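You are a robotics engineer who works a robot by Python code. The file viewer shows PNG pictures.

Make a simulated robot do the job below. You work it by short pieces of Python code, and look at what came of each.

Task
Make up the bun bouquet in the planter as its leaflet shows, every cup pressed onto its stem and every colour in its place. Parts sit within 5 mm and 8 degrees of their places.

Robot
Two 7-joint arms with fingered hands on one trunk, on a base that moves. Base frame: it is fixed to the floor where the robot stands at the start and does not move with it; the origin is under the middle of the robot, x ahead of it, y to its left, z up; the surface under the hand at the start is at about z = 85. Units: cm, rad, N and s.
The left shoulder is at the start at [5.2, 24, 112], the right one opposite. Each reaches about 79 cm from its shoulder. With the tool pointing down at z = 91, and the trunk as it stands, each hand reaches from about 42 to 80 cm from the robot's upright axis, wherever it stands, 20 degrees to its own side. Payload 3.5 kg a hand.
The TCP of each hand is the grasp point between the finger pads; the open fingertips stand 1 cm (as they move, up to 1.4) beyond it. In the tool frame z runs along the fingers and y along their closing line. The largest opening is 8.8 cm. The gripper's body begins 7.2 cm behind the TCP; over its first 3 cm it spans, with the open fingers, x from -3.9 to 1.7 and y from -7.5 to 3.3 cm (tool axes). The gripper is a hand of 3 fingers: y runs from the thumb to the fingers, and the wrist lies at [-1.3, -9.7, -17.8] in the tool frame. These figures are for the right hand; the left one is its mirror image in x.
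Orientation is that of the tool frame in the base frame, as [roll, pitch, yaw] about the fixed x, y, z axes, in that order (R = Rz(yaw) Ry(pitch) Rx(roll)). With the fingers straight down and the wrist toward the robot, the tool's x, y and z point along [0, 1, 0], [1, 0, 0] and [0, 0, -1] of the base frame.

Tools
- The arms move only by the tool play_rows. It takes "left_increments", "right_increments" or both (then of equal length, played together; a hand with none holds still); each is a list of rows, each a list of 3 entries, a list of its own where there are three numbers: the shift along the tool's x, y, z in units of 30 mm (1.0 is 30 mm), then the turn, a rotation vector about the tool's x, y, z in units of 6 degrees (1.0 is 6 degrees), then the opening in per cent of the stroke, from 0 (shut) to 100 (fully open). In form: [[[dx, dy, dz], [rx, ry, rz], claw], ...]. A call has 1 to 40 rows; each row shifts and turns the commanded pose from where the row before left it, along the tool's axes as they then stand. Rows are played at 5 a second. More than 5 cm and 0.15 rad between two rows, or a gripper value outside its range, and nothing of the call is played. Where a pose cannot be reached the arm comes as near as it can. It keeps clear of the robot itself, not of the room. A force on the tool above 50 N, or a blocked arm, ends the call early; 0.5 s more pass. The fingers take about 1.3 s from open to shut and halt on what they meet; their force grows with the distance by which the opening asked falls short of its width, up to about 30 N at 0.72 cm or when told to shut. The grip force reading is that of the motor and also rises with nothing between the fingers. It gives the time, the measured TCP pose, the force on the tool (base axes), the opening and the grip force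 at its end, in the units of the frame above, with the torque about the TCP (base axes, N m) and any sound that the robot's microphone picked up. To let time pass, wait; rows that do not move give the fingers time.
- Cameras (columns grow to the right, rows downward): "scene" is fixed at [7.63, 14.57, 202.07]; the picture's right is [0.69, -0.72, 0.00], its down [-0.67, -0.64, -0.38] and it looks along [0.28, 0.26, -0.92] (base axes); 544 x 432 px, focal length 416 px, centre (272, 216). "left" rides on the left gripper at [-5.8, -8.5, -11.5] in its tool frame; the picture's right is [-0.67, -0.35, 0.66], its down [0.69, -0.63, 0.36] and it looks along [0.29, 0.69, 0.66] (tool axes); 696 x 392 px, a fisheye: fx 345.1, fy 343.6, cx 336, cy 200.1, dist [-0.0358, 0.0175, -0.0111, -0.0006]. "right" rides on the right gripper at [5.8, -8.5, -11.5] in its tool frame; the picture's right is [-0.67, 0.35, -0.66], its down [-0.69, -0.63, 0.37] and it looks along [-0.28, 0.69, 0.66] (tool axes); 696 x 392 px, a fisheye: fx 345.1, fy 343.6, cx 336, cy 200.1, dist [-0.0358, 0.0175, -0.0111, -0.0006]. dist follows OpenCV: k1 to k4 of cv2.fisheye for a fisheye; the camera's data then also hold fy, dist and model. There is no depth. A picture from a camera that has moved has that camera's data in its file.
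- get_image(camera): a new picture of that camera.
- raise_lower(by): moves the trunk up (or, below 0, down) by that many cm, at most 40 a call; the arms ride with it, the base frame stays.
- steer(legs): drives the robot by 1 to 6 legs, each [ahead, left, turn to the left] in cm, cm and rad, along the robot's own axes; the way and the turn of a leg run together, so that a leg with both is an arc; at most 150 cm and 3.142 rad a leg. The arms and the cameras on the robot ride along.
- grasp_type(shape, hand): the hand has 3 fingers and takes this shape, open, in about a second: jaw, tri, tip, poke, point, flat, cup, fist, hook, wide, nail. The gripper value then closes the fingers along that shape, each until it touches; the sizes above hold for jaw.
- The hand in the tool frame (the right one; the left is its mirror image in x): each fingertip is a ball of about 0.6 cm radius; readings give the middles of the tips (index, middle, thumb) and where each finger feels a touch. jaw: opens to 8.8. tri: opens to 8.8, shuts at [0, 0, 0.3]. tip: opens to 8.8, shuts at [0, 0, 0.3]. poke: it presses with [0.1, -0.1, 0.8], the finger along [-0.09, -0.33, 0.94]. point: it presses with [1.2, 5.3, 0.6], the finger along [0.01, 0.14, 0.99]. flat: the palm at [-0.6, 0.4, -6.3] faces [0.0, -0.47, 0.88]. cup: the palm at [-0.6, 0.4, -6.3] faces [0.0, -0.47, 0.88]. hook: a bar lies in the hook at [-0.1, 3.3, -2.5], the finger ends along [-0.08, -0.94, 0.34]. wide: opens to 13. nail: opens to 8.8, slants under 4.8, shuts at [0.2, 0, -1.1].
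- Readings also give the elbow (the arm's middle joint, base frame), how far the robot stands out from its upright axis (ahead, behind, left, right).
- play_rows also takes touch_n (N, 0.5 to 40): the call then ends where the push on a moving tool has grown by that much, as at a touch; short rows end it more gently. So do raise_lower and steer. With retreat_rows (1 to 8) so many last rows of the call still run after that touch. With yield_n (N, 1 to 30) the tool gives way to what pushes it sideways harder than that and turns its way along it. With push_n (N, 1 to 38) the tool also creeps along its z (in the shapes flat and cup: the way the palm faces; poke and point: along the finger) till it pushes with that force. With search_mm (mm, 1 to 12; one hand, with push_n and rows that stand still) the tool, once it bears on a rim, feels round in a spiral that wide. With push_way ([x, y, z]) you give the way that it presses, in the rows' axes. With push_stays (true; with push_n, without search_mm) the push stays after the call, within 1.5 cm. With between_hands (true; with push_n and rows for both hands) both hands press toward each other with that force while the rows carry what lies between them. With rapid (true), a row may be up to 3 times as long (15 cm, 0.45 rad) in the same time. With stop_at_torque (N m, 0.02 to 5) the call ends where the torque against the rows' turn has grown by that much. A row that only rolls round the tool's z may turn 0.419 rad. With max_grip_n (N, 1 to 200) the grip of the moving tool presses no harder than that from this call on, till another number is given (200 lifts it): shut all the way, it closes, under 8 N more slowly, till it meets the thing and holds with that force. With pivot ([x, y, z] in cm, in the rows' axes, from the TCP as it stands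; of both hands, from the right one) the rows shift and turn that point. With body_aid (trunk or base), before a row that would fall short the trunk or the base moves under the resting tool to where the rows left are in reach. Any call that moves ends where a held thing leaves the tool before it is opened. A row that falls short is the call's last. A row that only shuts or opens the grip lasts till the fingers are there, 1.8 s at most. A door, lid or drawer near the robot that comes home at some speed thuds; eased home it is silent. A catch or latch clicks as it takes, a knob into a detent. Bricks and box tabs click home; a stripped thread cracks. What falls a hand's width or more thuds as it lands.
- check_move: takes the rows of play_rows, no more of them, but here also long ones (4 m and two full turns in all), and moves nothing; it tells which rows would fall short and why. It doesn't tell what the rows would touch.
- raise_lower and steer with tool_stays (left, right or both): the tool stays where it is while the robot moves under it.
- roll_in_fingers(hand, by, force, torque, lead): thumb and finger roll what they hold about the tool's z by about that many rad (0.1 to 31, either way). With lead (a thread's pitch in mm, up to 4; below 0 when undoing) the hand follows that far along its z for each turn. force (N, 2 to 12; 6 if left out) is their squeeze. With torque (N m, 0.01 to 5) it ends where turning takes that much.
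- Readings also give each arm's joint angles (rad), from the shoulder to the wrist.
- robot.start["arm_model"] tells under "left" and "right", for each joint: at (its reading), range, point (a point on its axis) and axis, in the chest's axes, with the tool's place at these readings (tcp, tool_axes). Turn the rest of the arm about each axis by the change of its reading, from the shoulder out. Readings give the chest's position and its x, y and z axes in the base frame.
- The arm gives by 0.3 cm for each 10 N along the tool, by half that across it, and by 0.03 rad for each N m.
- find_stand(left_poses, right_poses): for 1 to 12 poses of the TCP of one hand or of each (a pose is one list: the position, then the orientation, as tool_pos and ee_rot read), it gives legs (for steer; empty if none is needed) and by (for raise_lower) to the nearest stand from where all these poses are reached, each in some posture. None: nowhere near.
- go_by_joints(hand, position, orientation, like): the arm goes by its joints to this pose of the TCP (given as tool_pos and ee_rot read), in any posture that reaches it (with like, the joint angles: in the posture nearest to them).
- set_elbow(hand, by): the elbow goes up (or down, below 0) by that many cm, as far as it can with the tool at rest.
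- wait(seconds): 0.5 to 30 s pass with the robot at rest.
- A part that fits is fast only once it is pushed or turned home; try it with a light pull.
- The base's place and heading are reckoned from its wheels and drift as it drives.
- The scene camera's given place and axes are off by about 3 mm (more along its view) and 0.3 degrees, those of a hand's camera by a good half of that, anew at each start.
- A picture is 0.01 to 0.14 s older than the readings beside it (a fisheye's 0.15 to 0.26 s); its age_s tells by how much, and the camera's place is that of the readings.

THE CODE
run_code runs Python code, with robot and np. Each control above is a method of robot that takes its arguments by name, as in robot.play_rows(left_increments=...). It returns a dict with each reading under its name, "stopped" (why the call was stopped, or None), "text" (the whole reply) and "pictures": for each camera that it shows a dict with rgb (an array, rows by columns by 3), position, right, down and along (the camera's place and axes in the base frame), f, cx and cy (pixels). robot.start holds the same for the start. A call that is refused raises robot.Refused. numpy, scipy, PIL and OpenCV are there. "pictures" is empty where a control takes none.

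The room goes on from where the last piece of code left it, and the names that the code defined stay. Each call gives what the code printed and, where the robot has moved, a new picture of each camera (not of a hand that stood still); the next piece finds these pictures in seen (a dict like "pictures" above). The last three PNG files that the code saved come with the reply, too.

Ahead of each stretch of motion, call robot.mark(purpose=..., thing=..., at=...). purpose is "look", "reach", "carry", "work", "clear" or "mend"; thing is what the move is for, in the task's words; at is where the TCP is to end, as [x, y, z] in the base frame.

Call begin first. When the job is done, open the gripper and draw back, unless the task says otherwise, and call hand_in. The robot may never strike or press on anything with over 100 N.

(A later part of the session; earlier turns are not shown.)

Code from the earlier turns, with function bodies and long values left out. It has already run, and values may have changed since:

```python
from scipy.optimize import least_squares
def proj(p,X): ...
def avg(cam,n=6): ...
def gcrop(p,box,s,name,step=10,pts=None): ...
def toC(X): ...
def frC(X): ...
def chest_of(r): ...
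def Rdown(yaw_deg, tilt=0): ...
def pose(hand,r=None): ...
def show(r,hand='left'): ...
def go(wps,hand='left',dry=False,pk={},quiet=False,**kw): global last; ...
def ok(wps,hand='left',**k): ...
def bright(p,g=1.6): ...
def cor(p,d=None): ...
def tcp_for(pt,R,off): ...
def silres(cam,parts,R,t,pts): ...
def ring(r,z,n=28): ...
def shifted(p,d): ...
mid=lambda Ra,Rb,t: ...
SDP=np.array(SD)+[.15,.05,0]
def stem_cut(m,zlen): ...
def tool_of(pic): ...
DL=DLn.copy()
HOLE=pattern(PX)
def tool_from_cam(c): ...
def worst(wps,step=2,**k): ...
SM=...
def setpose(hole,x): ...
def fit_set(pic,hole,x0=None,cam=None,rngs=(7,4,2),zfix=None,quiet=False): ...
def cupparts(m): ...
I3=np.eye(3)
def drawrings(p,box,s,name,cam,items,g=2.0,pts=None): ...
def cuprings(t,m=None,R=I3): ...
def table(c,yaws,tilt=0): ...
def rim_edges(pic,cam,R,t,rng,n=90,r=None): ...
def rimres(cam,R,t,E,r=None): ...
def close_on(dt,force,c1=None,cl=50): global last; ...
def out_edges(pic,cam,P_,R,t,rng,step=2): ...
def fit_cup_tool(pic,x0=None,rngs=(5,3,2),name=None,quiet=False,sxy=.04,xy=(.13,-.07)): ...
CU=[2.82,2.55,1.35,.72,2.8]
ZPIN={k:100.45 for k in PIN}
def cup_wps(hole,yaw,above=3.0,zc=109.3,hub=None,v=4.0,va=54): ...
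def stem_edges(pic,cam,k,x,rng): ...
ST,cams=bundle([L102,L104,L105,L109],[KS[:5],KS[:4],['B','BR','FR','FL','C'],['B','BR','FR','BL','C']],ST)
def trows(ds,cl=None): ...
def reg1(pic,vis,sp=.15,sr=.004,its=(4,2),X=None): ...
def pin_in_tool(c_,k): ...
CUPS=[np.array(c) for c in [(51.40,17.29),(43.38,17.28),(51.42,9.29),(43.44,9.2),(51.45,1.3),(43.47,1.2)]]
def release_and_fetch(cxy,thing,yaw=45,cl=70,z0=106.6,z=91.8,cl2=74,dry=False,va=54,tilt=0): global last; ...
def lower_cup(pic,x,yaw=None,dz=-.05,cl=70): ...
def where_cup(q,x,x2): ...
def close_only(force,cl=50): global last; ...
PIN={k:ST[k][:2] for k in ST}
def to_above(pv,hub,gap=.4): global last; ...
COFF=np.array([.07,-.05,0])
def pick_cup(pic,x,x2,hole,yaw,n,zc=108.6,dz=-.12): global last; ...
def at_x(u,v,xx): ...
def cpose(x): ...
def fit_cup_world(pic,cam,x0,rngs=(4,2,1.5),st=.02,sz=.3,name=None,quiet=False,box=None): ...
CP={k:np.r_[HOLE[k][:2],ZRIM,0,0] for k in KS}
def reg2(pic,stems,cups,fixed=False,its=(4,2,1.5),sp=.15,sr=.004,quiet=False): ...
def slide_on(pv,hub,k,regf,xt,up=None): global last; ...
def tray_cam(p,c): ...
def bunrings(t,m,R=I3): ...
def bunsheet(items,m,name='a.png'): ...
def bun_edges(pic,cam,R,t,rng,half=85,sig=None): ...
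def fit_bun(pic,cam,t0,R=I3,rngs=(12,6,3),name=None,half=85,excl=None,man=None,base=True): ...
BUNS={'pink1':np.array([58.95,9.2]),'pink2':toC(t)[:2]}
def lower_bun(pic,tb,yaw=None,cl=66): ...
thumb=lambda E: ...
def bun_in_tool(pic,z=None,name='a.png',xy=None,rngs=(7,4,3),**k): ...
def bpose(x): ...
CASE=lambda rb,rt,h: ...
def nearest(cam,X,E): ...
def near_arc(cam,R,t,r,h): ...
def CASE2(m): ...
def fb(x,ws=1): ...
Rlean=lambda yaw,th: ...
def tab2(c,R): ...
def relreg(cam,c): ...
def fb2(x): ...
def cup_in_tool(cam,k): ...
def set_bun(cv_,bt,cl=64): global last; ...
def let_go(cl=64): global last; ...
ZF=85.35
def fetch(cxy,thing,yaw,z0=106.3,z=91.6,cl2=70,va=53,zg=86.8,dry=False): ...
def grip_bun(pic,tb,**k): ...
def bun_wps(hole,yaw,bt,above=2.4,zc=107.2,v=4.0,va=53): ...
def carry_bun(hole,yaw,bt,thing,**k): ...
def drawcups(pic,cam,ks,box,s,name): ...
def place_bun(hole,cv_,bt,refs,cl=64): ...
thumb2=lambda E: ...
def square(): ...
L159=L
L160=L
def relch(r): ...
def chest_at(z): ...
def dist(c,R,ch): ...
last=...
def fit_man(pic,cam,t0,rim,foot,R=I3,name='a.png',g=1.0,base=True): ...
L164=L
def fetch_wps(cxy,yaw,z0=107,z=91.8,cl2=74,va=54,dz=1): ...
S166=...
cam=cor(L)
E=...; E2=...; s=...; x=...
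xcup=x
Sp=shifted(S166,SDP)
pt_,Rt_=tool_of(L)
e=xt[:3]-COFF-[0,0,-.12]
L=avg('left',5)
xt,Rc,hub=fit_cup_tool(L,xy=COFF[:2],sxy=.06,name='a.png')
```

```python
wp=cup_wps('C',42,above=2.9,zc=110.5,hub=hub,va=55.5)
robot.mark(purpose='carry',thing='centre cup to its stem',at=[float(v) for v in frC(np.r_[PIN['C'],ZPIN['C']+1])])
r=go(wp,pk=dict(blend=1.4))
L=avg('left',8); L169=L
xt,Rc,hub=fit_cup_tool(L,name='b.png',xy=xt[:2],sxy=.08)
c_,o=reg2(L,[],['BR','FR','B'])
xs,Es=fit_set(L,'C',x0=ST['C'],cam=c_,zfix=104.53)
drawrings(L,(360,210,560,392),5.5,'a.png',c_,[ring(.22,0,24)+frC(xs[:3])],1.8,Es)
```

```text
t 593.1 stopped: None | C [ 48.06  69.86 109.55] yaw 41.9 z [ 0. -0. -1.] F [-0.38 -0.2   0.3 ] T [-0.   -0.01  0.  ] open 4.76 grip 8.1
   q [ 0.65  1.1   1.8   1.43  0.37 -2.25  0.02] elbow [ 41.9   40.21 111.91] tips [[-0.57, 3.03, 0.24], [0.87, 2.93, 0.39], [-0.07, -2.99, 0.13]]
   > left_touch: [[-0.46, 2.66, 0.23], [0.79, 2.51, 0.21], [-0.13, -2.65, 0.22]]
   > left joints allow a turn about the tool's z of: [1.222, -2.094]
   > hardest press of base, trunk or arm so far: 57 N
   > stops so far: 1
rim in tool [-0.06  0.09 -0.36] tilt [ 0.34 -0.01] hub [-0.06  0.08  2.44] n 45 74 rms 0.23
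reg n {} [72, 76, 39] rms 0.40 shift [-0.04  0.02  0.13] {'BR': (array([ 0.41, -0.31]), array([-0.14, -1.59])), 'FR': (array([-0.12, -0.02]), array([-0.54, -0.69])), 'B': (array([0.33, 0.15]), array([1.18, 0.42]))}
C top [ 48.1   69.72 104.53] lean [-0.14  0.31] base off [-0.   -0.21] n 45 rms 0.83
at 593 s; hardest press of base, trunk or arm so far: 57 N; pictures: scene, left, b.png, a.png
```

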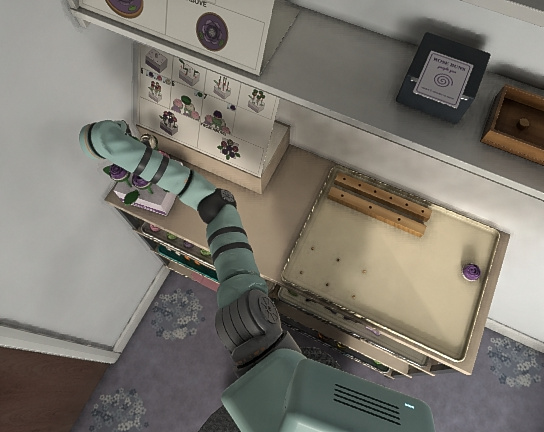

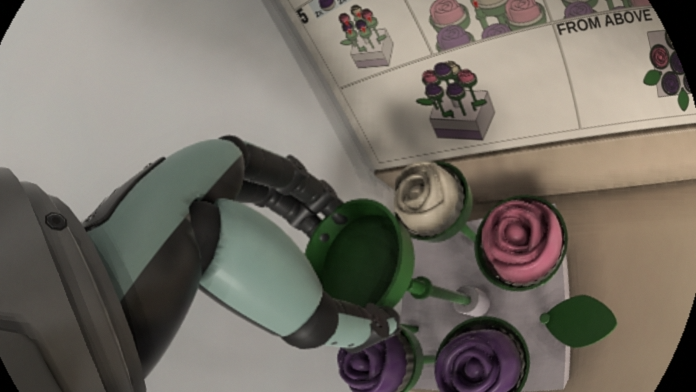

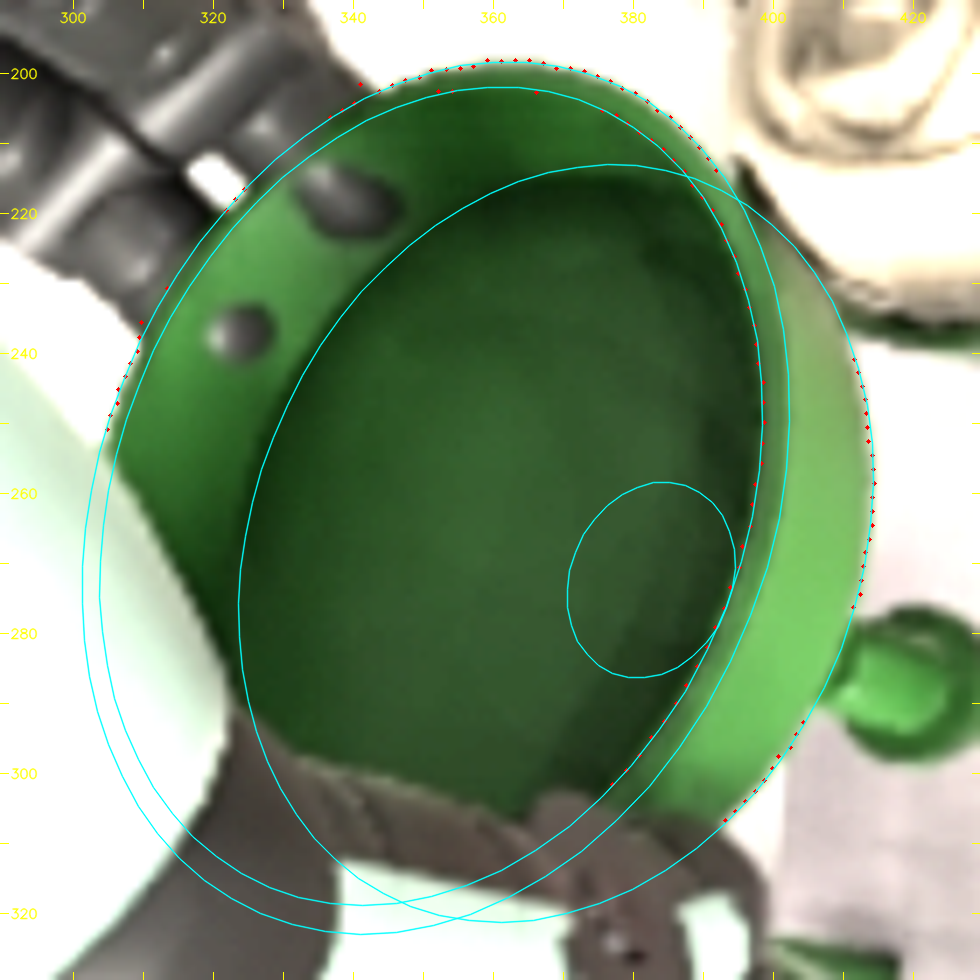

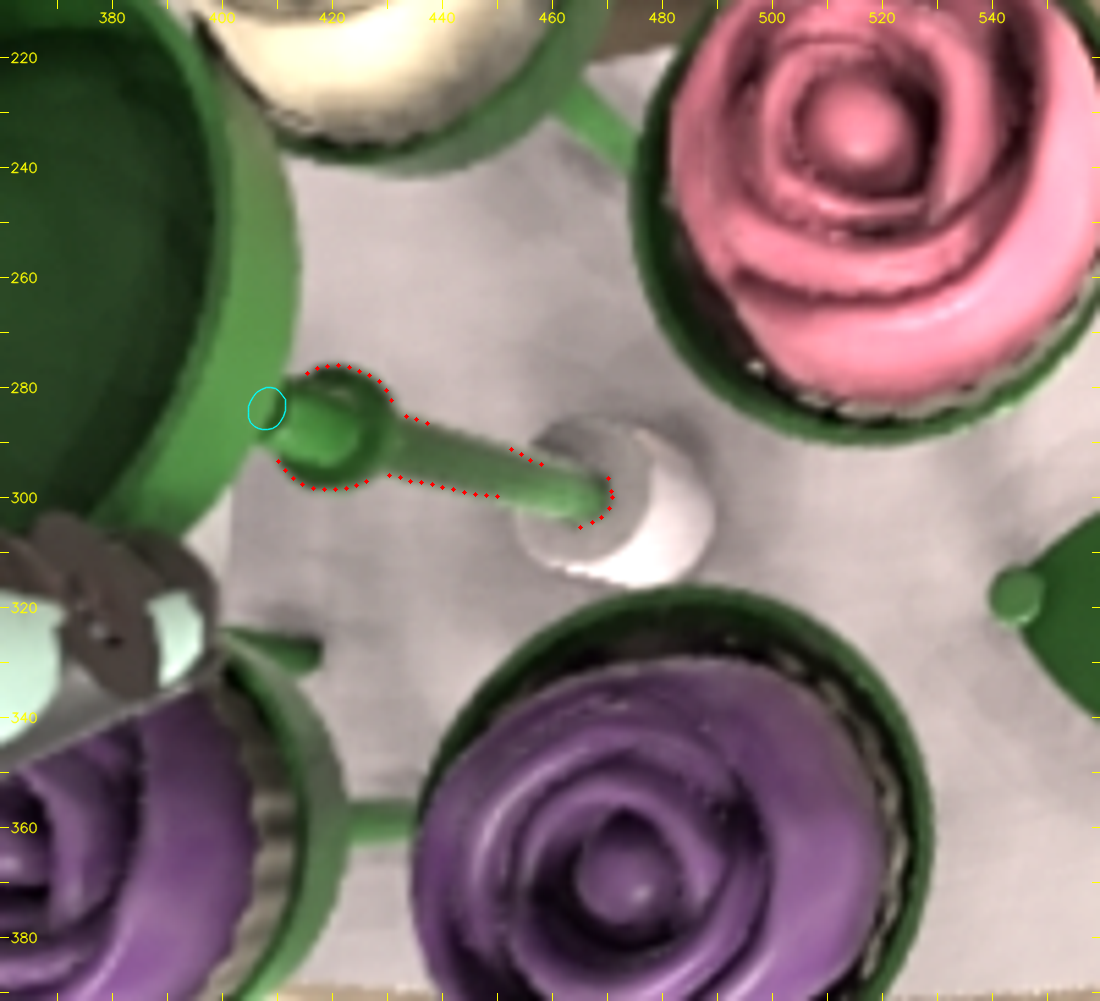

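```python
def regC(pic,cups=('BR','FR'),free=.25,quiet=False,its=(4,2,1.5),sp=.15,sr=.004,cf=.12):
    cups=list(cups); y=np.r_[np.zeros(6),ST['C'][:2],np.concatenate([CP[k][[0,1,3,4]] for k in cups])]; y0=y.copy()
    cx=lambda y,j:np.r_[y[8+4*j:10+4*j],CP[cups[j]][2],y[10+4*j:12+4*j]]
    sx=lambda y:np.r_[y[6:8],104.53,ST['C'][3:]]
    for i,rng in enumerate(its):
        c_=cor(pic,DL+y[:6]); E=stem_edges(pic,c_,'C',sx(y),rng)
        Eo=[out_edges(pic,c_,cupparts(CU)[0],*cpose(cx(y,j)),rng*(2 if i==0 else 1)) for j in range(len(cups))]
        def f(y):
            c_=cor(pic,DL+y[:6]); r=[y[:3]/sp,y[3:6]/sr,(y[6:8]-y0[6:8])/free]
            if len(E): r.append((silres(c_,stem_cut(SM,104.53-HOLE['C'][2]),*setpose('C',sx(y)),E)-.19)/.6)
            for j in range(len(cups)):
                r+=[(y[8+4*j:10+4*j]-y0[8+4*j:10+4*j])/cf,(y[10+4*j:12+4*j]-y0[10+4*j:12+4*j])/.02]
                if len(Eo[j]): r.append(silres(c_,cupparts(CU),*cpose(cx(y,j)),Eo[j])/.8)
            return np.concatenate(r)
        s=least_squares(f,y,loss='soft_l1',x_scale=[.1]*3+[.003]*3+[.1,.1]+[.1,.1,.02,.02]*len(cups)); y=s.x
    c_=cor(pic,DL+y[:6]); out={k:cx(y,j) for j,k in enumerate(cups)}
    if not quiet: print('n',len(E),[len(e) for e in Eo],'rms %.2f'%np.sqrt(np.mean(s.fun**2)),'shift',toC(c_['position']-cor(pic)['position']),'pin',y[6:8],{k:v[:2] for k,v in out.items()})
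    return c_,sx(y),out,E
for cups in (('BR','FR'),('BR','FR','B'),('BR',)):
    c_,sC,o,E=regC(L,cups); pt_,Rt_=tool_from_cam(c_); print('   tcp',toC(pt_),'pin in tool',Rt_.T@(frC(sC[:3])-pt_))
c0=cor(L); xs0,_=fit_set(L,'C',x0=ST['C'],cam=c0,zfix=104.53); pt_,Rt_=tool_from_cam(c0); print('raw',toC(pt_),Rt_.T@(frC(xs0[:3])-pt_))
xs0,_=fit_set(L,'C',x0=ST['C'],cam=c0); print('raw free z',Rt_.T@(frC(xs0[:3])-pt_))
```

```text
n 43 [72, 76] rms 0.46 shift [-0.06  0.08  0.11] pin [48.04 69.87] {'BR': array([51.03, 64.29]), 'FR': array([43.9 , 65.83])}
   tcp [ 48.1   69.9  109.49] pin in tool [ 0.   -0.07  4.96]
n 42 [67, 75, 39] rms 0.45 shift [-0.08  0.06  0.13] pin [48.04 69.87] {'BR': array([51.03, 64.28]), 'FR': array([43.89, 65.82]), 'B': array([54.2 , 70.64])}
   tcp [ 48.09  69.88 109.51] pin in tool [ 0.01 -0.05  4.98]
n 42 [74] rms 0.54 shift [-0.08  0.15  0.13] pin [48.04 69.89] {'BR': array([51.02, 64.3 ])}
   tcp [ 48.09  69.94 109.48] pin in tool [ 0.   -0.07  4.95]
C top [ 48.14  69.6  104.53] lean [-0.13  0.28] base off [ 0.03 -0.31] n 40 rms 1.08
raw [ 48.2   69.75 109.33] [-0.07 -0.14  4.8 ]
C top [ 48.13  69.57 104.57] lean [-0.17  0.27] base off [ 0.05 -0.32] n 42 rms 1.10
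raw free z [-0.07 -0.17  4.76]
at 593 s; hardest press of base, trunk or arm so far: 57 N; pictures: none, as the robot has not moved
```

```python
c_,sC,o,E=regC(L,('BR','FR','B')); ST['C']=sC; PIN['C']=sC[:2].copy(); CP.update(o)
pv=pin_in_tool(c_,'C')
robot.mark(purpose='work',thing='press the centre cup onto its stem',at=[float(v) for v in frC(np.r_[HOLE['C'][:2],105.7])])
L=to_above(pv,hub); L170=L
def regf(q):
    return regC(q,('BR','FR','B'),free=.01,cf=.01)[0]
c_=regf(L); pv=pin_in_tool(c_,'C')
xt,Rc,hub=fit_cup_tool(L,x0=xt,xy=xt[:2],sxy=.08,rngs=(2,1.5,1.5))
print('d',pv-hub)
drawrings(L,(330,190,560,392),5,'a.png',c_,[ring(.22,0,24)+frC(ST['C'][:3])],1.8)
```

```text
n 42 [67, 75, 39] rms 0.45 shift [-0.08  0.06  0.13] pin [48.04 69.87] {'BR': array([51.03, 64.28]), 'FR': array([43.89, 65.82]), 'B': array([54.2 , 70.64])}
tcp [ 48.09  69.88 109.51] pin in tool [ 0.01 -0.05  4.98]
move [ 0.07 -0.13  2.15]
n 31 [85, 80, 40] rms 0.48 shift [-0.01 -0.01  0.3 ] pin [48.04 69.87] {'BR': array([51.03, 64.28]), 'FR': array([43.88, 65.82]), 'B': array([54.2 , 70.64])}
tcp [ 47.97  69.82 107.66] pin in tool [-0.01  0.09  3.13]
rim in tool [-0.06  0.09 -0.37] tilt [0.38 0.11] hub [-0.05  0.07  2.43] n 45 81 rms 0.23
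d [0.04 0.01 0.7 ]
at 594 s; hardest press of base, trunk or arm so far: 57 N; pictures: scene, left, a.png
```

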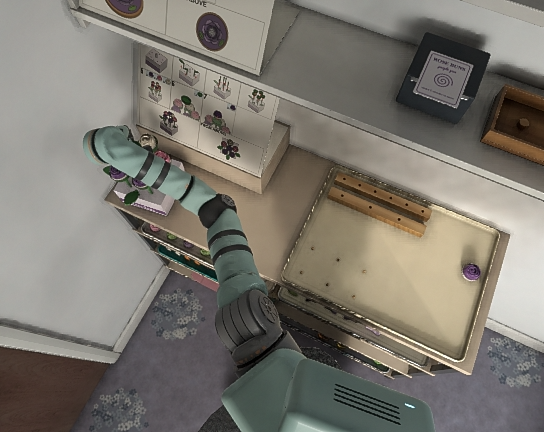

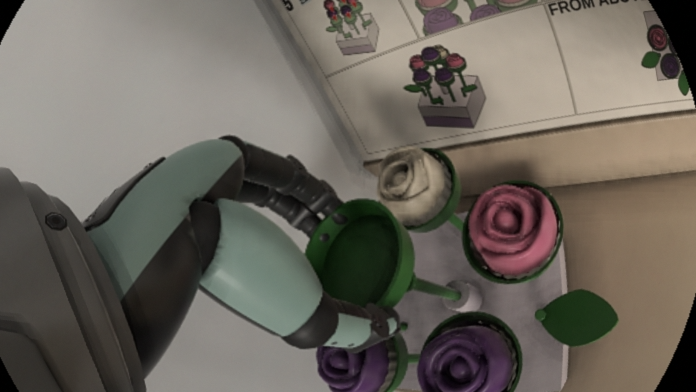

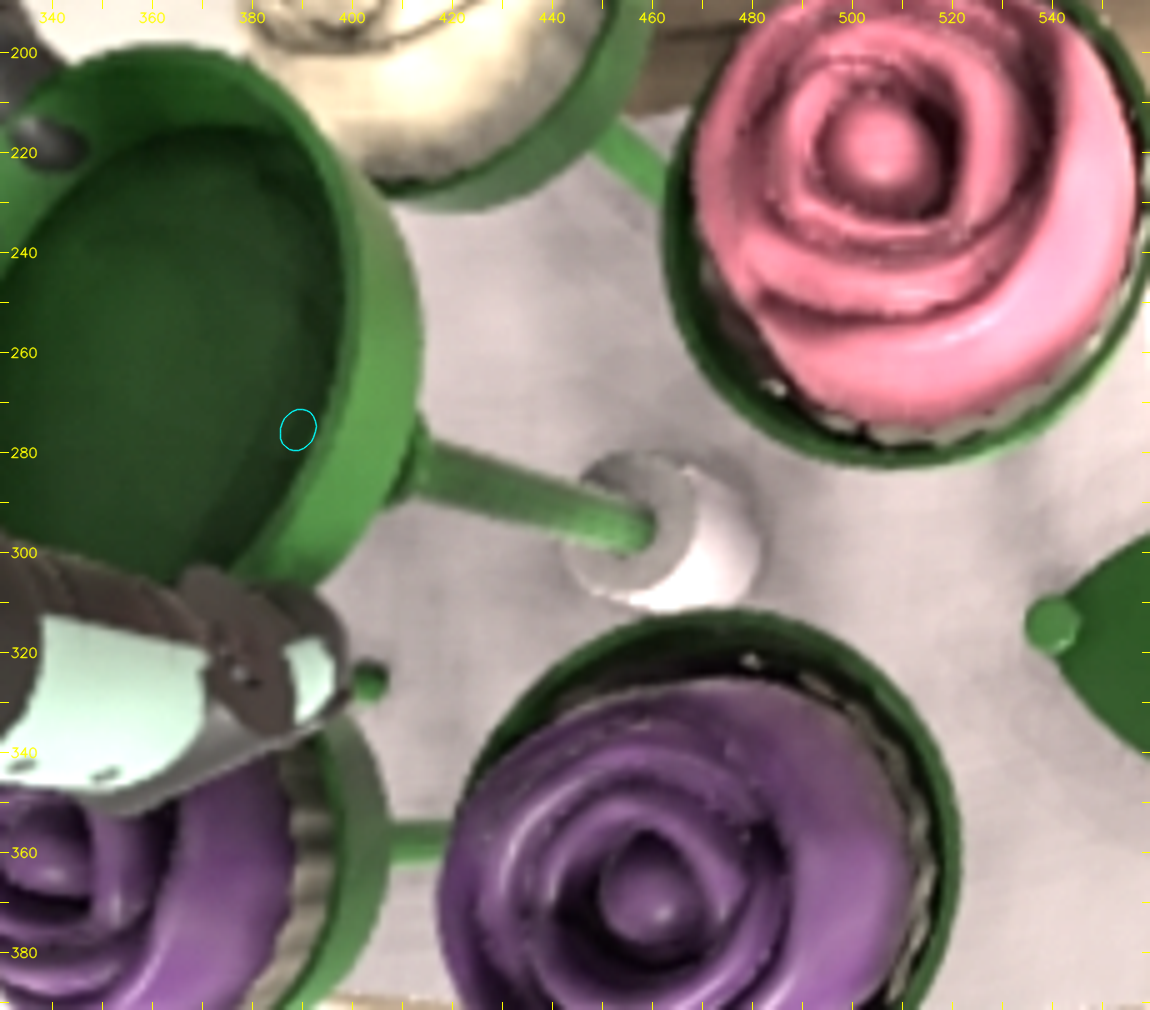

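```python
regf2=lambda q:regC(q,('BR','FR','B'),free=.3,cf=.02)[0]
L,snap=slide_on(pv,hub,'C',regf2,xt); L171=L; print('snap',snap)
```

```text
t 596.8 stopped: stopped in row 9 (left hand): the force on the tool changed by as much as was asked; the commanded pose now lies on the row's line, as far along as the tool got | C [ 48.17  69.55 105.62] yaw 41.9 z [ 0. -0. -1.] F [-0.57 -0.13  1.4 ] T [ 0.04 -0.05 -0.02] open 4.71 grip 8.4
   q [ 0.59  1.    1.84  1.46  0.41 -2.19  0.  ] elbow [ 41.28  39.59 108.75] tips [[-0.57, 3.03, 0.24], [0.87, 2.93, 0.39], [-0.07, -2.99, 0.13]]
   > left_touch: [[-0.38, 2.73, 0.28], [0.8, 2.55, 0.16], [-0.07, -2.57, 0.15]]
   > left joints allow a turn about the tool's z of: [1.222, -2.094]
   > heard: snap
   > hardest press of base, trunk or arm so far: 57 N
   > stops so far: 1
   > stopped in row 9 (left hand): the force on the tool changed by as much as was asked; the commanded pose now lies on the row's line, as far along as the tool got
n 20 [110, 82, 42] rms 0.57 shift [-0.07  0.06  0.06] pin [48.31 69.77] {'BR': array([51.03, 64.26]), 'FR': array([43.88, 65.85]), 'B': array([54.2 , 70.66])}
tcp [ 48.15  69.56 105.58] pin in tool [0.31 0.12 1.05]
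rim in tool [-0.08  0.08 -0.46] tilt [-0.69  0.86] hub [-0.04  0.11  2.34] n 52 89 rms 0.27
pin inside by 1.29 hub off hole [ 0.02 -0.01]
snap True
at 597 s; hardest press of base, trunk or arm so far: 57 N; pictures: scene, left, b.png
```

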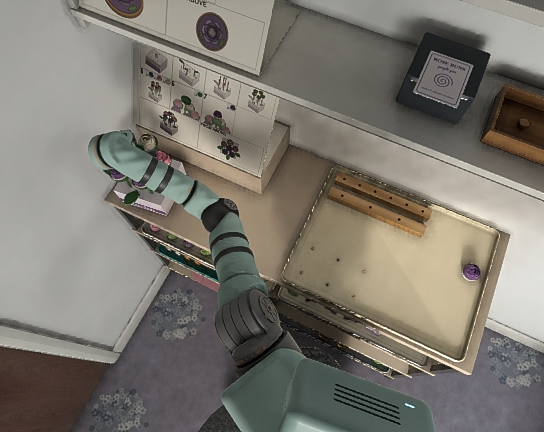

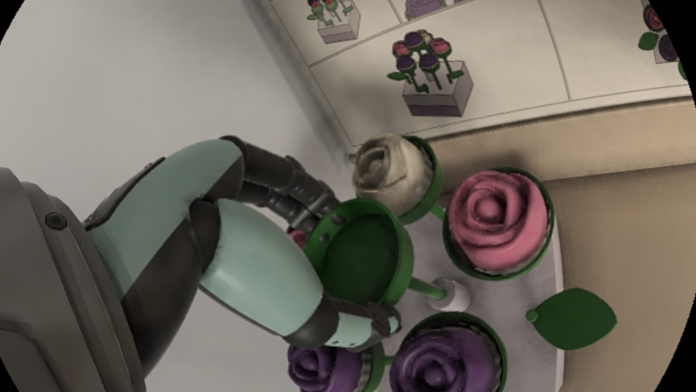

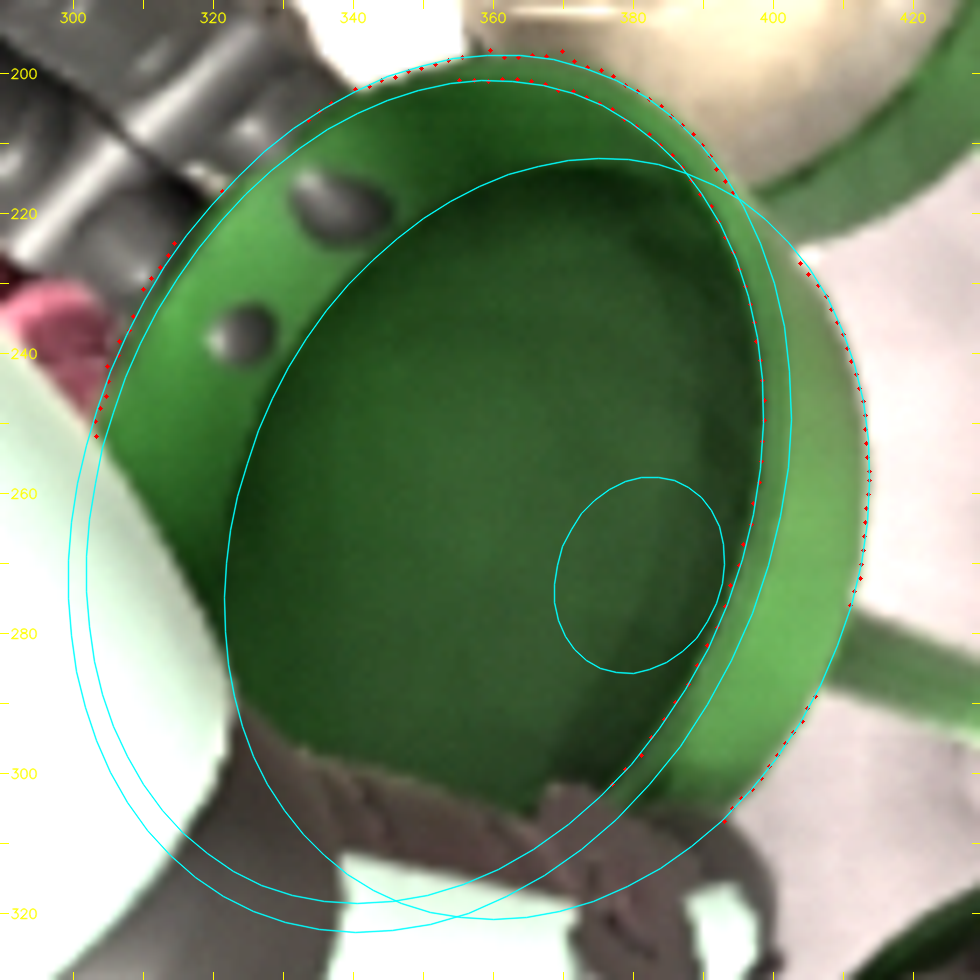

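```python
robot.mark(purpose='clear',thing='centre cup',at=[float(v) for v in frC(np.r_[HOLE['C'][:2],108.5])])
L=let_go(74); L172=L
c_=regf2(L); xt2,Rc,h2=fit_cup_tool(L,x0=xt,xy=xt[:2],sxy=.3,rngs=(4,2,1.5),name='a.png')
pt_,Rt_=tool_from_cam(c_); print('cup rim',toC(pt_+Rt_@xt2[:3])); CP['C']=np.r_[toC(pt_+Rt_@xt2[:3])[:2],106.03,0,0]
ch=chest_of(last)
print(table(np.r_[BUNS['purple3'],86.8],[-50,-45,-40,-35,-30,-25,-20]))
def p3_wps(yaw,va=55.5):
    p,R=pose('left'); c=toC(p); Rg=Rdown(yaw); h=tcp_for(np.r_[BUNS['purple3'],91.6],Rg,COFF)
    return [(c+[0,0,1.3],R,None,1.1),(np.r_[c[:2],108.6],R,None,2.2),([50.5,55,108.8],mid(R,Rg,.12),None,4),([va,22,104],mid(R,Rg,.5),70,4.4),(h+[-1,2.0,2.2],Rg,70,4),(h,Rg,70,1.8)]
for y in (-30,-38):
    wp=p3_wps(y); worst(wp,blend=1.4); print(y,ok(wp+[(wp[-1][0]-[0,0,4.9],None,None,4)],blend=1.4),dist(np.r_[BUNS['purple3'],86.8],Rdown(y),ch))
```

```text
t 597.9 stopped: None | C [ 48.07  69.51 105.5 ] yaw 41.9 z [ 0. -0. -1.] F [-0.18 -0.57 -0.6 ] T [-0.01  0.01  0.04] open 6.41 grip 0.1
   q [ 0.59  1.    1.84  1.46  0.41 -2.19  0.  ] elbow [ 41.21  39.55 108.62] tips [[-0.49, 3.82, 0.3], [0.99, 3.79, 0.28], [0.05, -3.85, 0.24]]
   > left joints allow a turn about the tool's z of: [1.222, -2.094]
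   > hardest press of base, trunk or arm so far: 57 N
   > stops so far: 1
n 27 [113, 78, 49] rms 0.59 shift [-0.04 -0.01  0.2 ] pin [48.39 69.81] {'BR': array([51.03, 64.25]), 'FR': array([43.88, 65.87]), 'B': array([54.2 , 70.66])}
rim in tool [-0.01  0.2  -0.53] tilt [-0.31  0.09] hub [-0.    0.21  2.27] n 56 81 rms 0.29
cup rim [ 48.33  69.65 106.02]
-50:0.54/13 -45:0.56/13 -40:0.57/13 -35:0.57/13 -30:0.55/13 -25:0.52/13 -20:0.47/13
worst-case clearance 3.8 elbow-tray at [ 58.45   4.23 100.05]
-30 (True, 30) 58.12043320463711
worst-case clearance 3.8 elbow-tray at [ 58.44   4.23 100.05]
-38 (True, 30) 57.99672640550866
at 598 s; hardest press of base, trunk or arm so far: 57 N; pictures: scene, left, b.png, a.png
```

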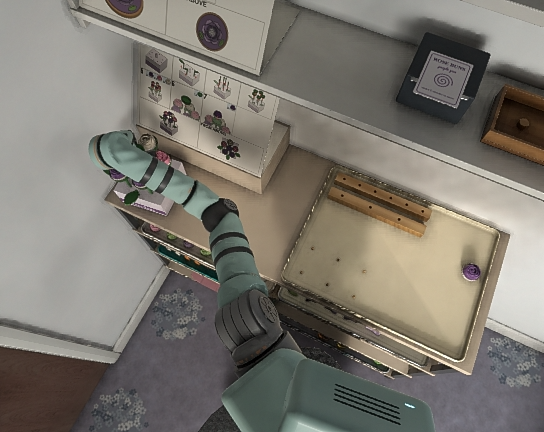

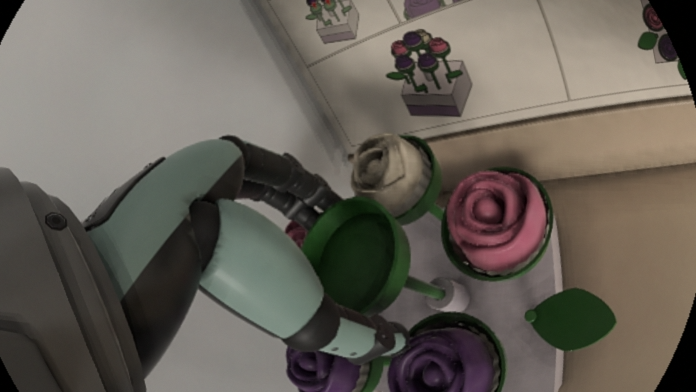

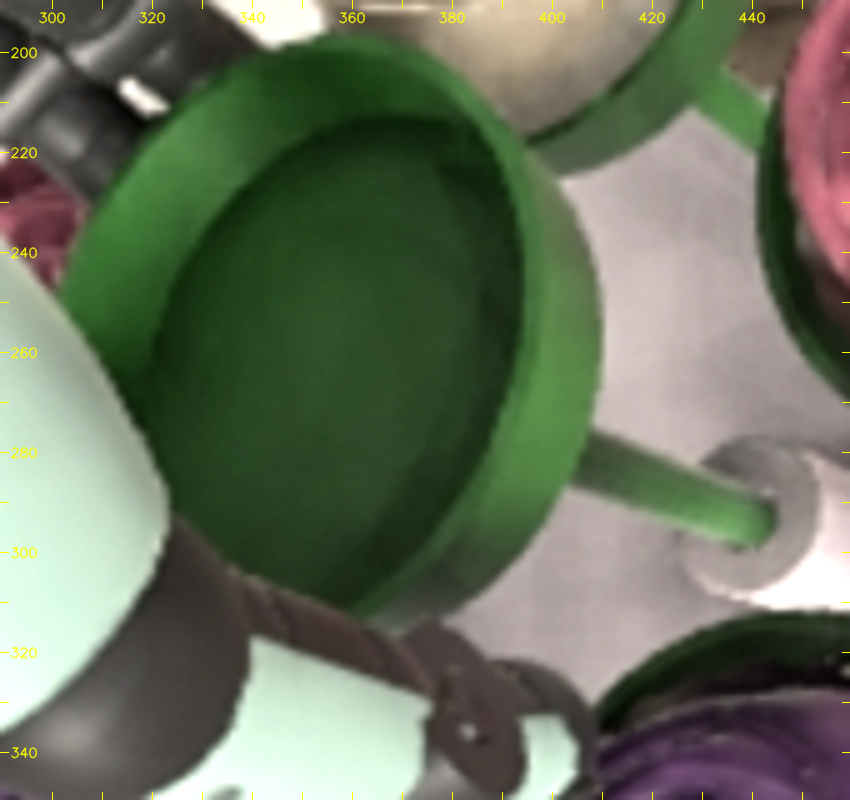

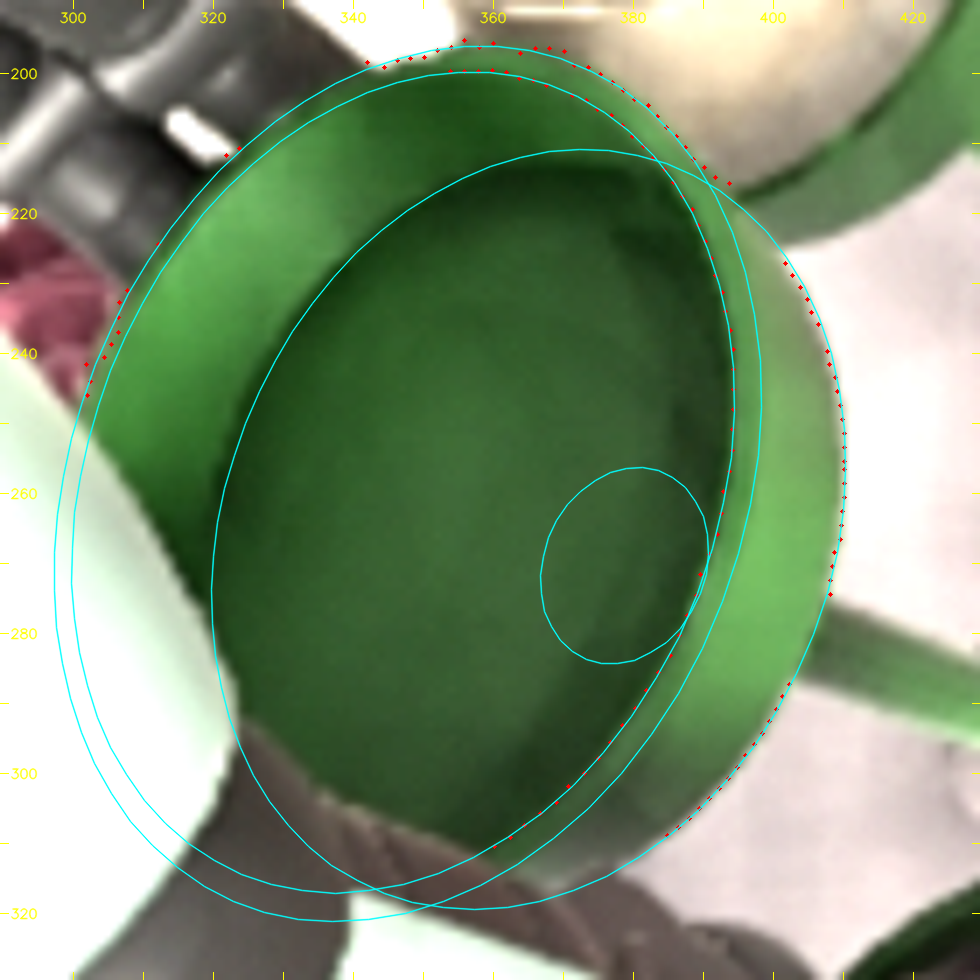

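```python
wp=p3_wps(-32); p,R=pose('left'); sh=toC(R@np.array([0,.2,0]))
wp[0]=(wp[0][0]+sh,)+wp[0][1:]; wp[1]=(wp[1][0]+sh,)+wp[1][1:]
robot.mark(purpose='reach',thing='last purple bun',at=[float(v) for v in frC(np.r_[BUNS['purple3'],86.8])])
r=go(wp,pk=dict(blend=1.4)); L=avg('left',6); L173=L
tb=fit_bun(L,cor(L),frC(np.r_[BUNS['purple3'],ZF]),name='a.png',excl=thumb2)
S=avg('scene',8); S173=S; gcrop(bright(S,1.3),(95,125,205,225),9,'b.png')
```

```text
t 605.3 stopped: None | C [ 64.08 -25.92  91.51] yaw -32.1 z [-0.  0. -1.] F [ 0.35 -0.22  0.4 ] T [ 0.01 -0.01  0.03] open 6.2 grip 0.1
   q [ 1.1   0.14 -0.56  1.    0.72 -1.46  1.05] elbow [ 43.2    6.14 106.27] tips [[-0.49, 3.72, 0.25], [1.05, 3.63, 0.32], [0.01, -3.78, 0.17]]
   > left joints allow a turn about the tool's z of: [1.047, -0.698]
   > hardest press of base, trunk or arm so far: 57 N
   > stops so far: 1
bun [ 64.25 -25.82  85.35] n 54 rms 0.56
at 605 s; hardest press of base, trunk or arm so far: 57 N; pictures: scene, left, a.png, b.png
```

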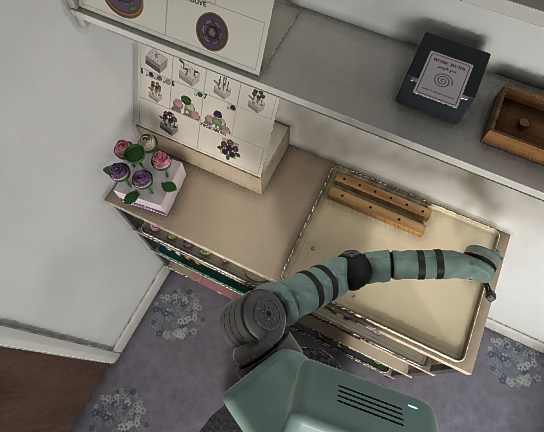

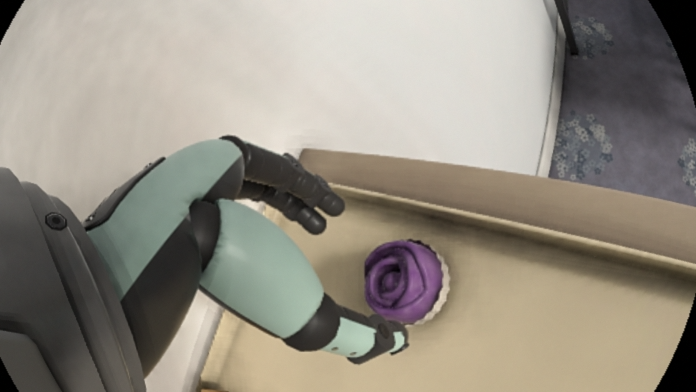

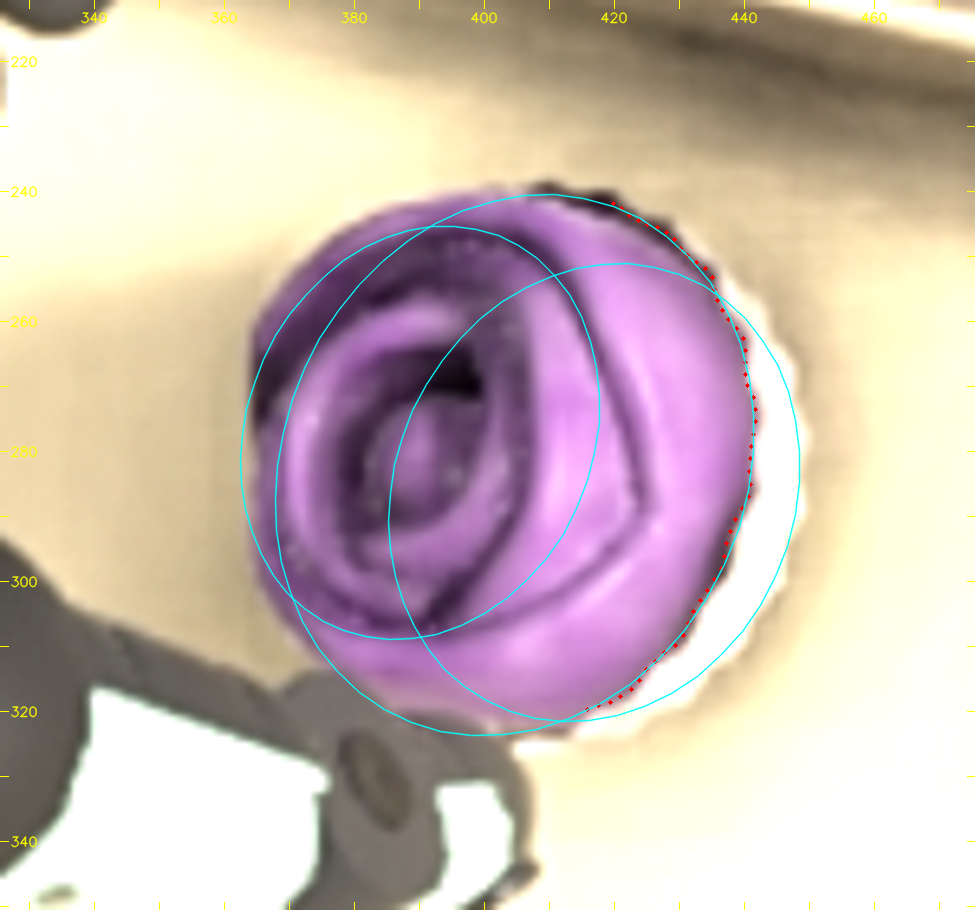

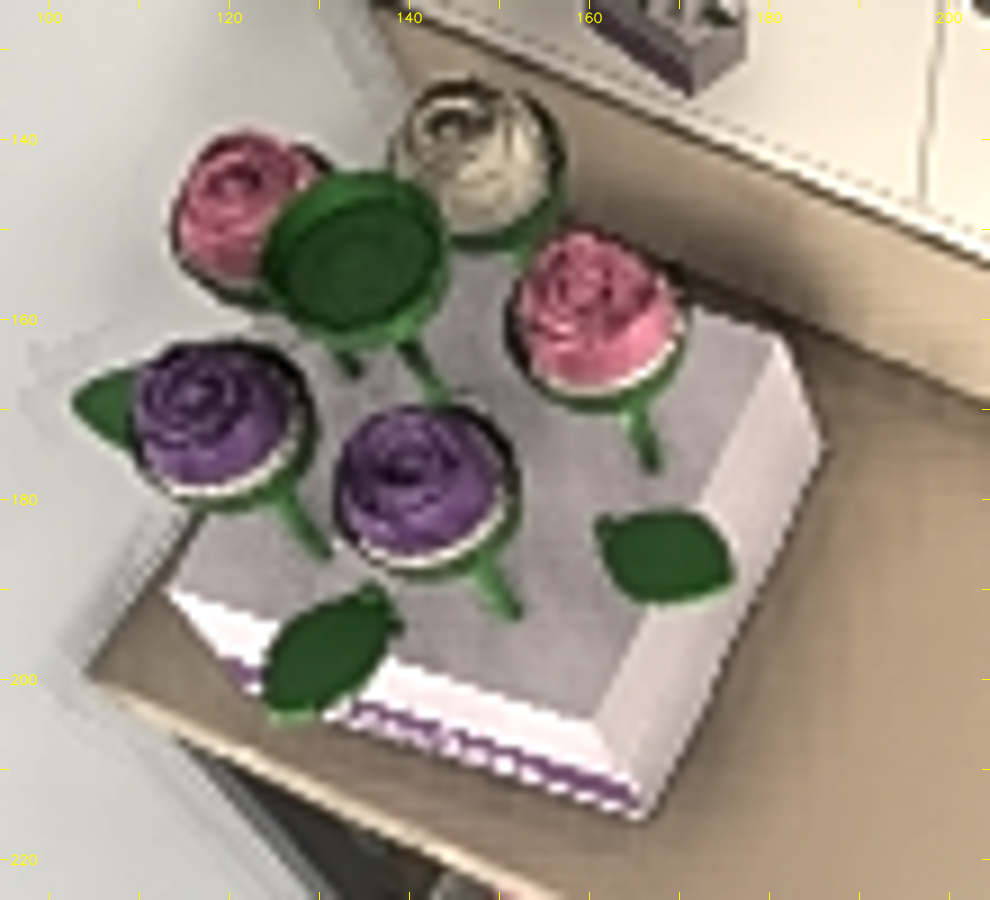

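```python
L,bt=grip_bun(L,tb); L174=L
print(bt, square() if bt is not None else None)
```

```text
t 606.8 stopped: None | C [ 64.31 -26.09  86.79] yaw -32.1 z [-0.  0. -1.] F [ 0.19 -0.06  0.9 ] T [-0.04  0.02  0.  ] open 5.95 grip 0.1
   q [ 1.09  0.11 -0.61  0.87  0.65 -1.28  1.  ] elbow [ 42.46   5.53 105.56] tips [[-0.52, 3.58, 0.38], [0.9, 3.66, 0.33], [0.02, -3.7, 0.18]]
   > left joints allow a turn about the tool's z of: [0.873, -0.524]
   > hardest press of base, trunk or arm so far: 57 N
   > stops so far: 1
bun [ 0.06 -0.13  1.44] n 44 rms 0.64
off [-0.02 -0.09 -0.01]
t 607.9 stopped: None | C [ 64.32 -26.07  86.78] yaw -32.1 z [-0.  0. -1.] F [ 0.07 -0.44  0.5 ] T [ 0.01 -0.03  0.06] open 4.34 grip 3.2
   q [ 1.09  0.11 -0.61  0.87  0.65 -1.28  1.  ] elbow [ 42.46   5.53 105.56] tips [[-0.43, 2.75, 0.22], [1.02, 2.64, 0.27], [0.01, -2.93, 0.31]]
   > left_touch: [[-0.44, 2.32, 0.27], [0.8, 2.32, 0.34], [0.05, -2.39, 0.15]]
   > left joints allow a turn about the tool's z of: [0.873, -0.524]
   > hardest press of base, trunk or arm so far: 57 N
   > stops so far: 1
bun [ 0.04 -0.1   1.42] n 44 rms 0.60
touch below tips [ 0.05  0.07 -0.16]
[ 0.04 -0.1   1.42] True
at 608 s; hardest press of base, trunk or arm so far: 57 N; pictures: scene, left, a.png, b.png
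```

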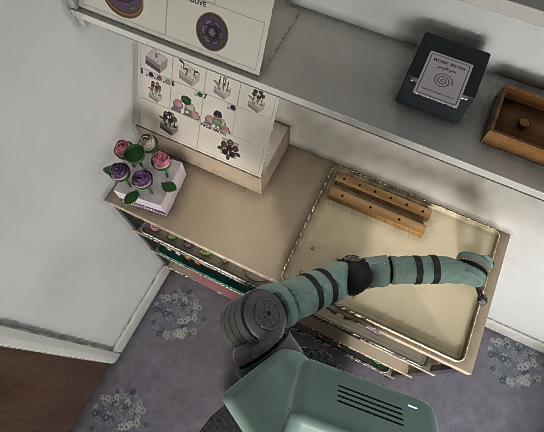

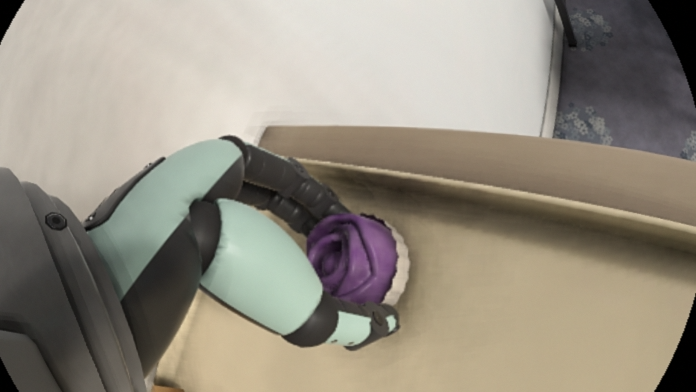

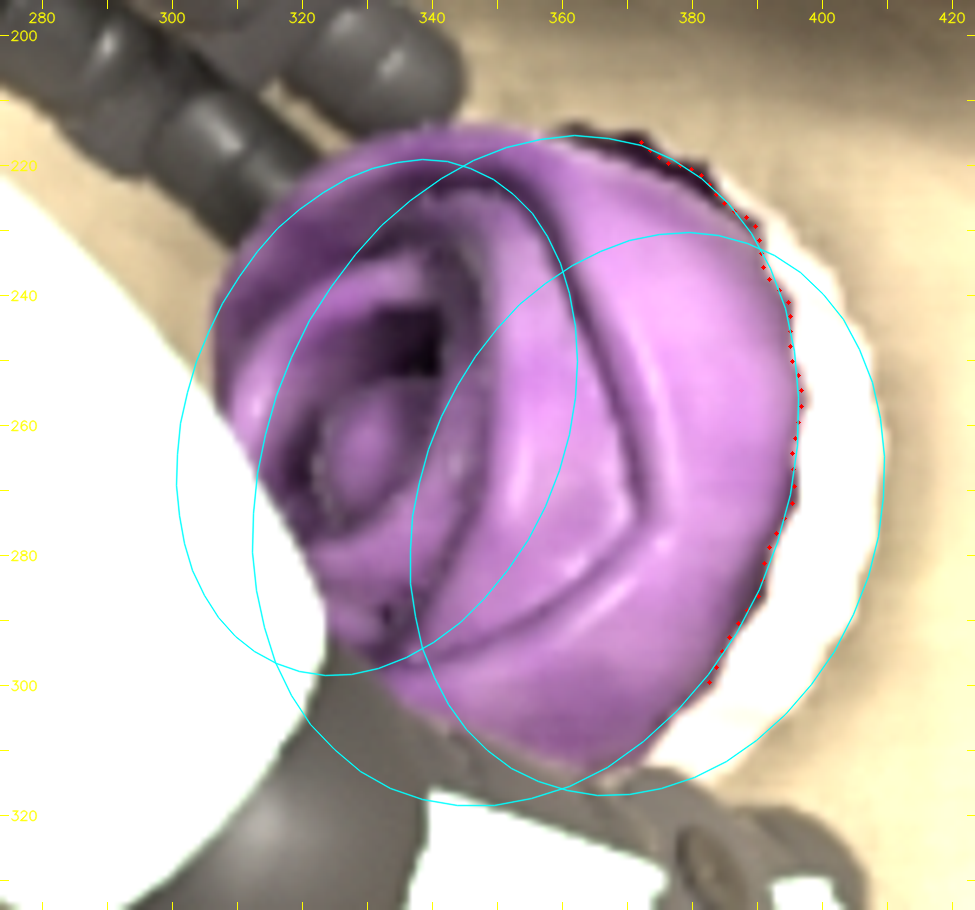

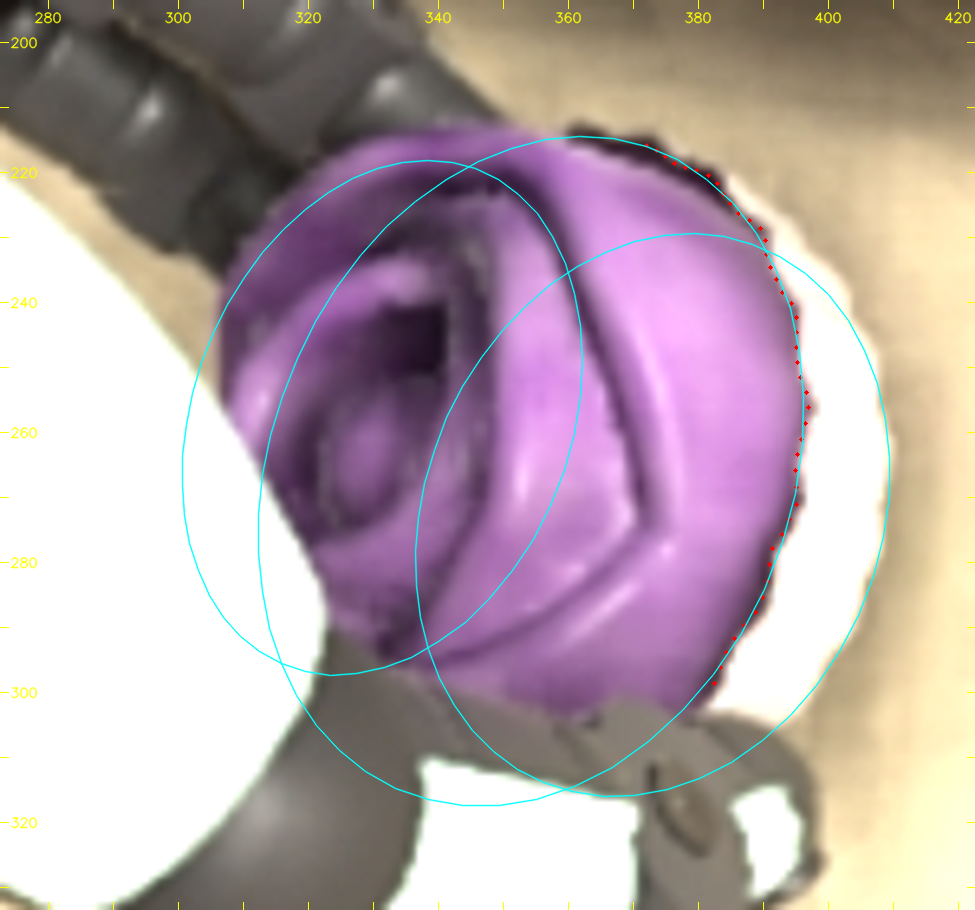

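```python
p,R=pose('left'); c=toC(p); Ri=Rdown(35); cab=tcp_for(CP['C'][:3]+[0,0,2.4],Ri,bt); zc=110.6
wp=[(c+[0,0,2.2],R,None,1.3),(c+[-1,2.5,7],R,None,2.6),([55.5,20,105],mid(R,Ri,.5),None,4),([50.8,55,zc+.2],mid(R,Ri,.92),None,4),(np.r_[cab[:2]+[.15,-1.0],zc],Ri,None,3.),(cab,Ri,None,1.5)]
ch=chest_of(last); worst(wp,blend=1.5); good=ok(wp+[(cab-[0,0,2.9],None,None,4)],blend=1.5); print(good)
if good[0]:
    robot.mark(purpose='carry',thing='purple bun to the centre cup',at=[float(v) for v in frC(CP['C'][:3]+[0,0,1])])
    r=go(wp,pk=dict(blend=1.5))
    L=avg('left',6); L175=L
    bt=bun_in_tool(L,z=bt[2],xy=bt[:2])
    c_,o=reg2(L,[],['C','BR','FR']); 
    pt_,Rt_=tool_from_cam(c_); print('cup in tool',Rt_.T@(frC(o['C'][:3])-pt_))
    drawcups(L,c_,['C','BR','FR','B'],(300,170,580,392),4,'b.png')
```

```text
worst-case clearance 3.8 elbow-tray at [ 57.8    7.18 101.7 ]
(True, 33)
t 615.4 stopped: None | C [ 47.96  69.77 109.82] yaw 35.0 z [-0.  0. -1.] F [ 0.66  0.1  -1.1 ] T [-0.02 -0.   -0.02] open 4.29 grip 3.1
   q [-0.25  1.04  1.58  1.4   1.38 -2.19  0.62] elbow [ 25.85  48.66 108.34] tips [[-0.51, 2.7, 0.38], [0.99, 2.7, 0.39], [0.15, -2.9, 0.29]]
   > left_touch: [[-0.43, 2.3, 0.32], [0.74, 2.27, 0.34], [0.03, -2.37, 0.3]]
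   > left joints allow a turn about the tool's z of: [1.047, -2.269]
   > hardest press of base, trunk or arm so far: 57 N
   > stops so far: 1
bun [ 0.04 -0.13  1.42] n 36 rms 0.84
reg n {} [63, 61, 83] rms 0.36 shift [0.03 0.07 0.1 ] {'C': (array([0.01, 0.05]), array([ 0.26, -1.11])), 'BR': (array([ 0.34, -0.29]), array([-0.83, -0.93])), 'FR': (array([-0.23,  0.  ]), array([-1.19, -0.8 ]))}
cup in tool [-0.06  0.07  3.81]
at 615 s; hardest press of base, trunk or arm so far: 57 N; pictures: scene, left, a.png, b.png
```

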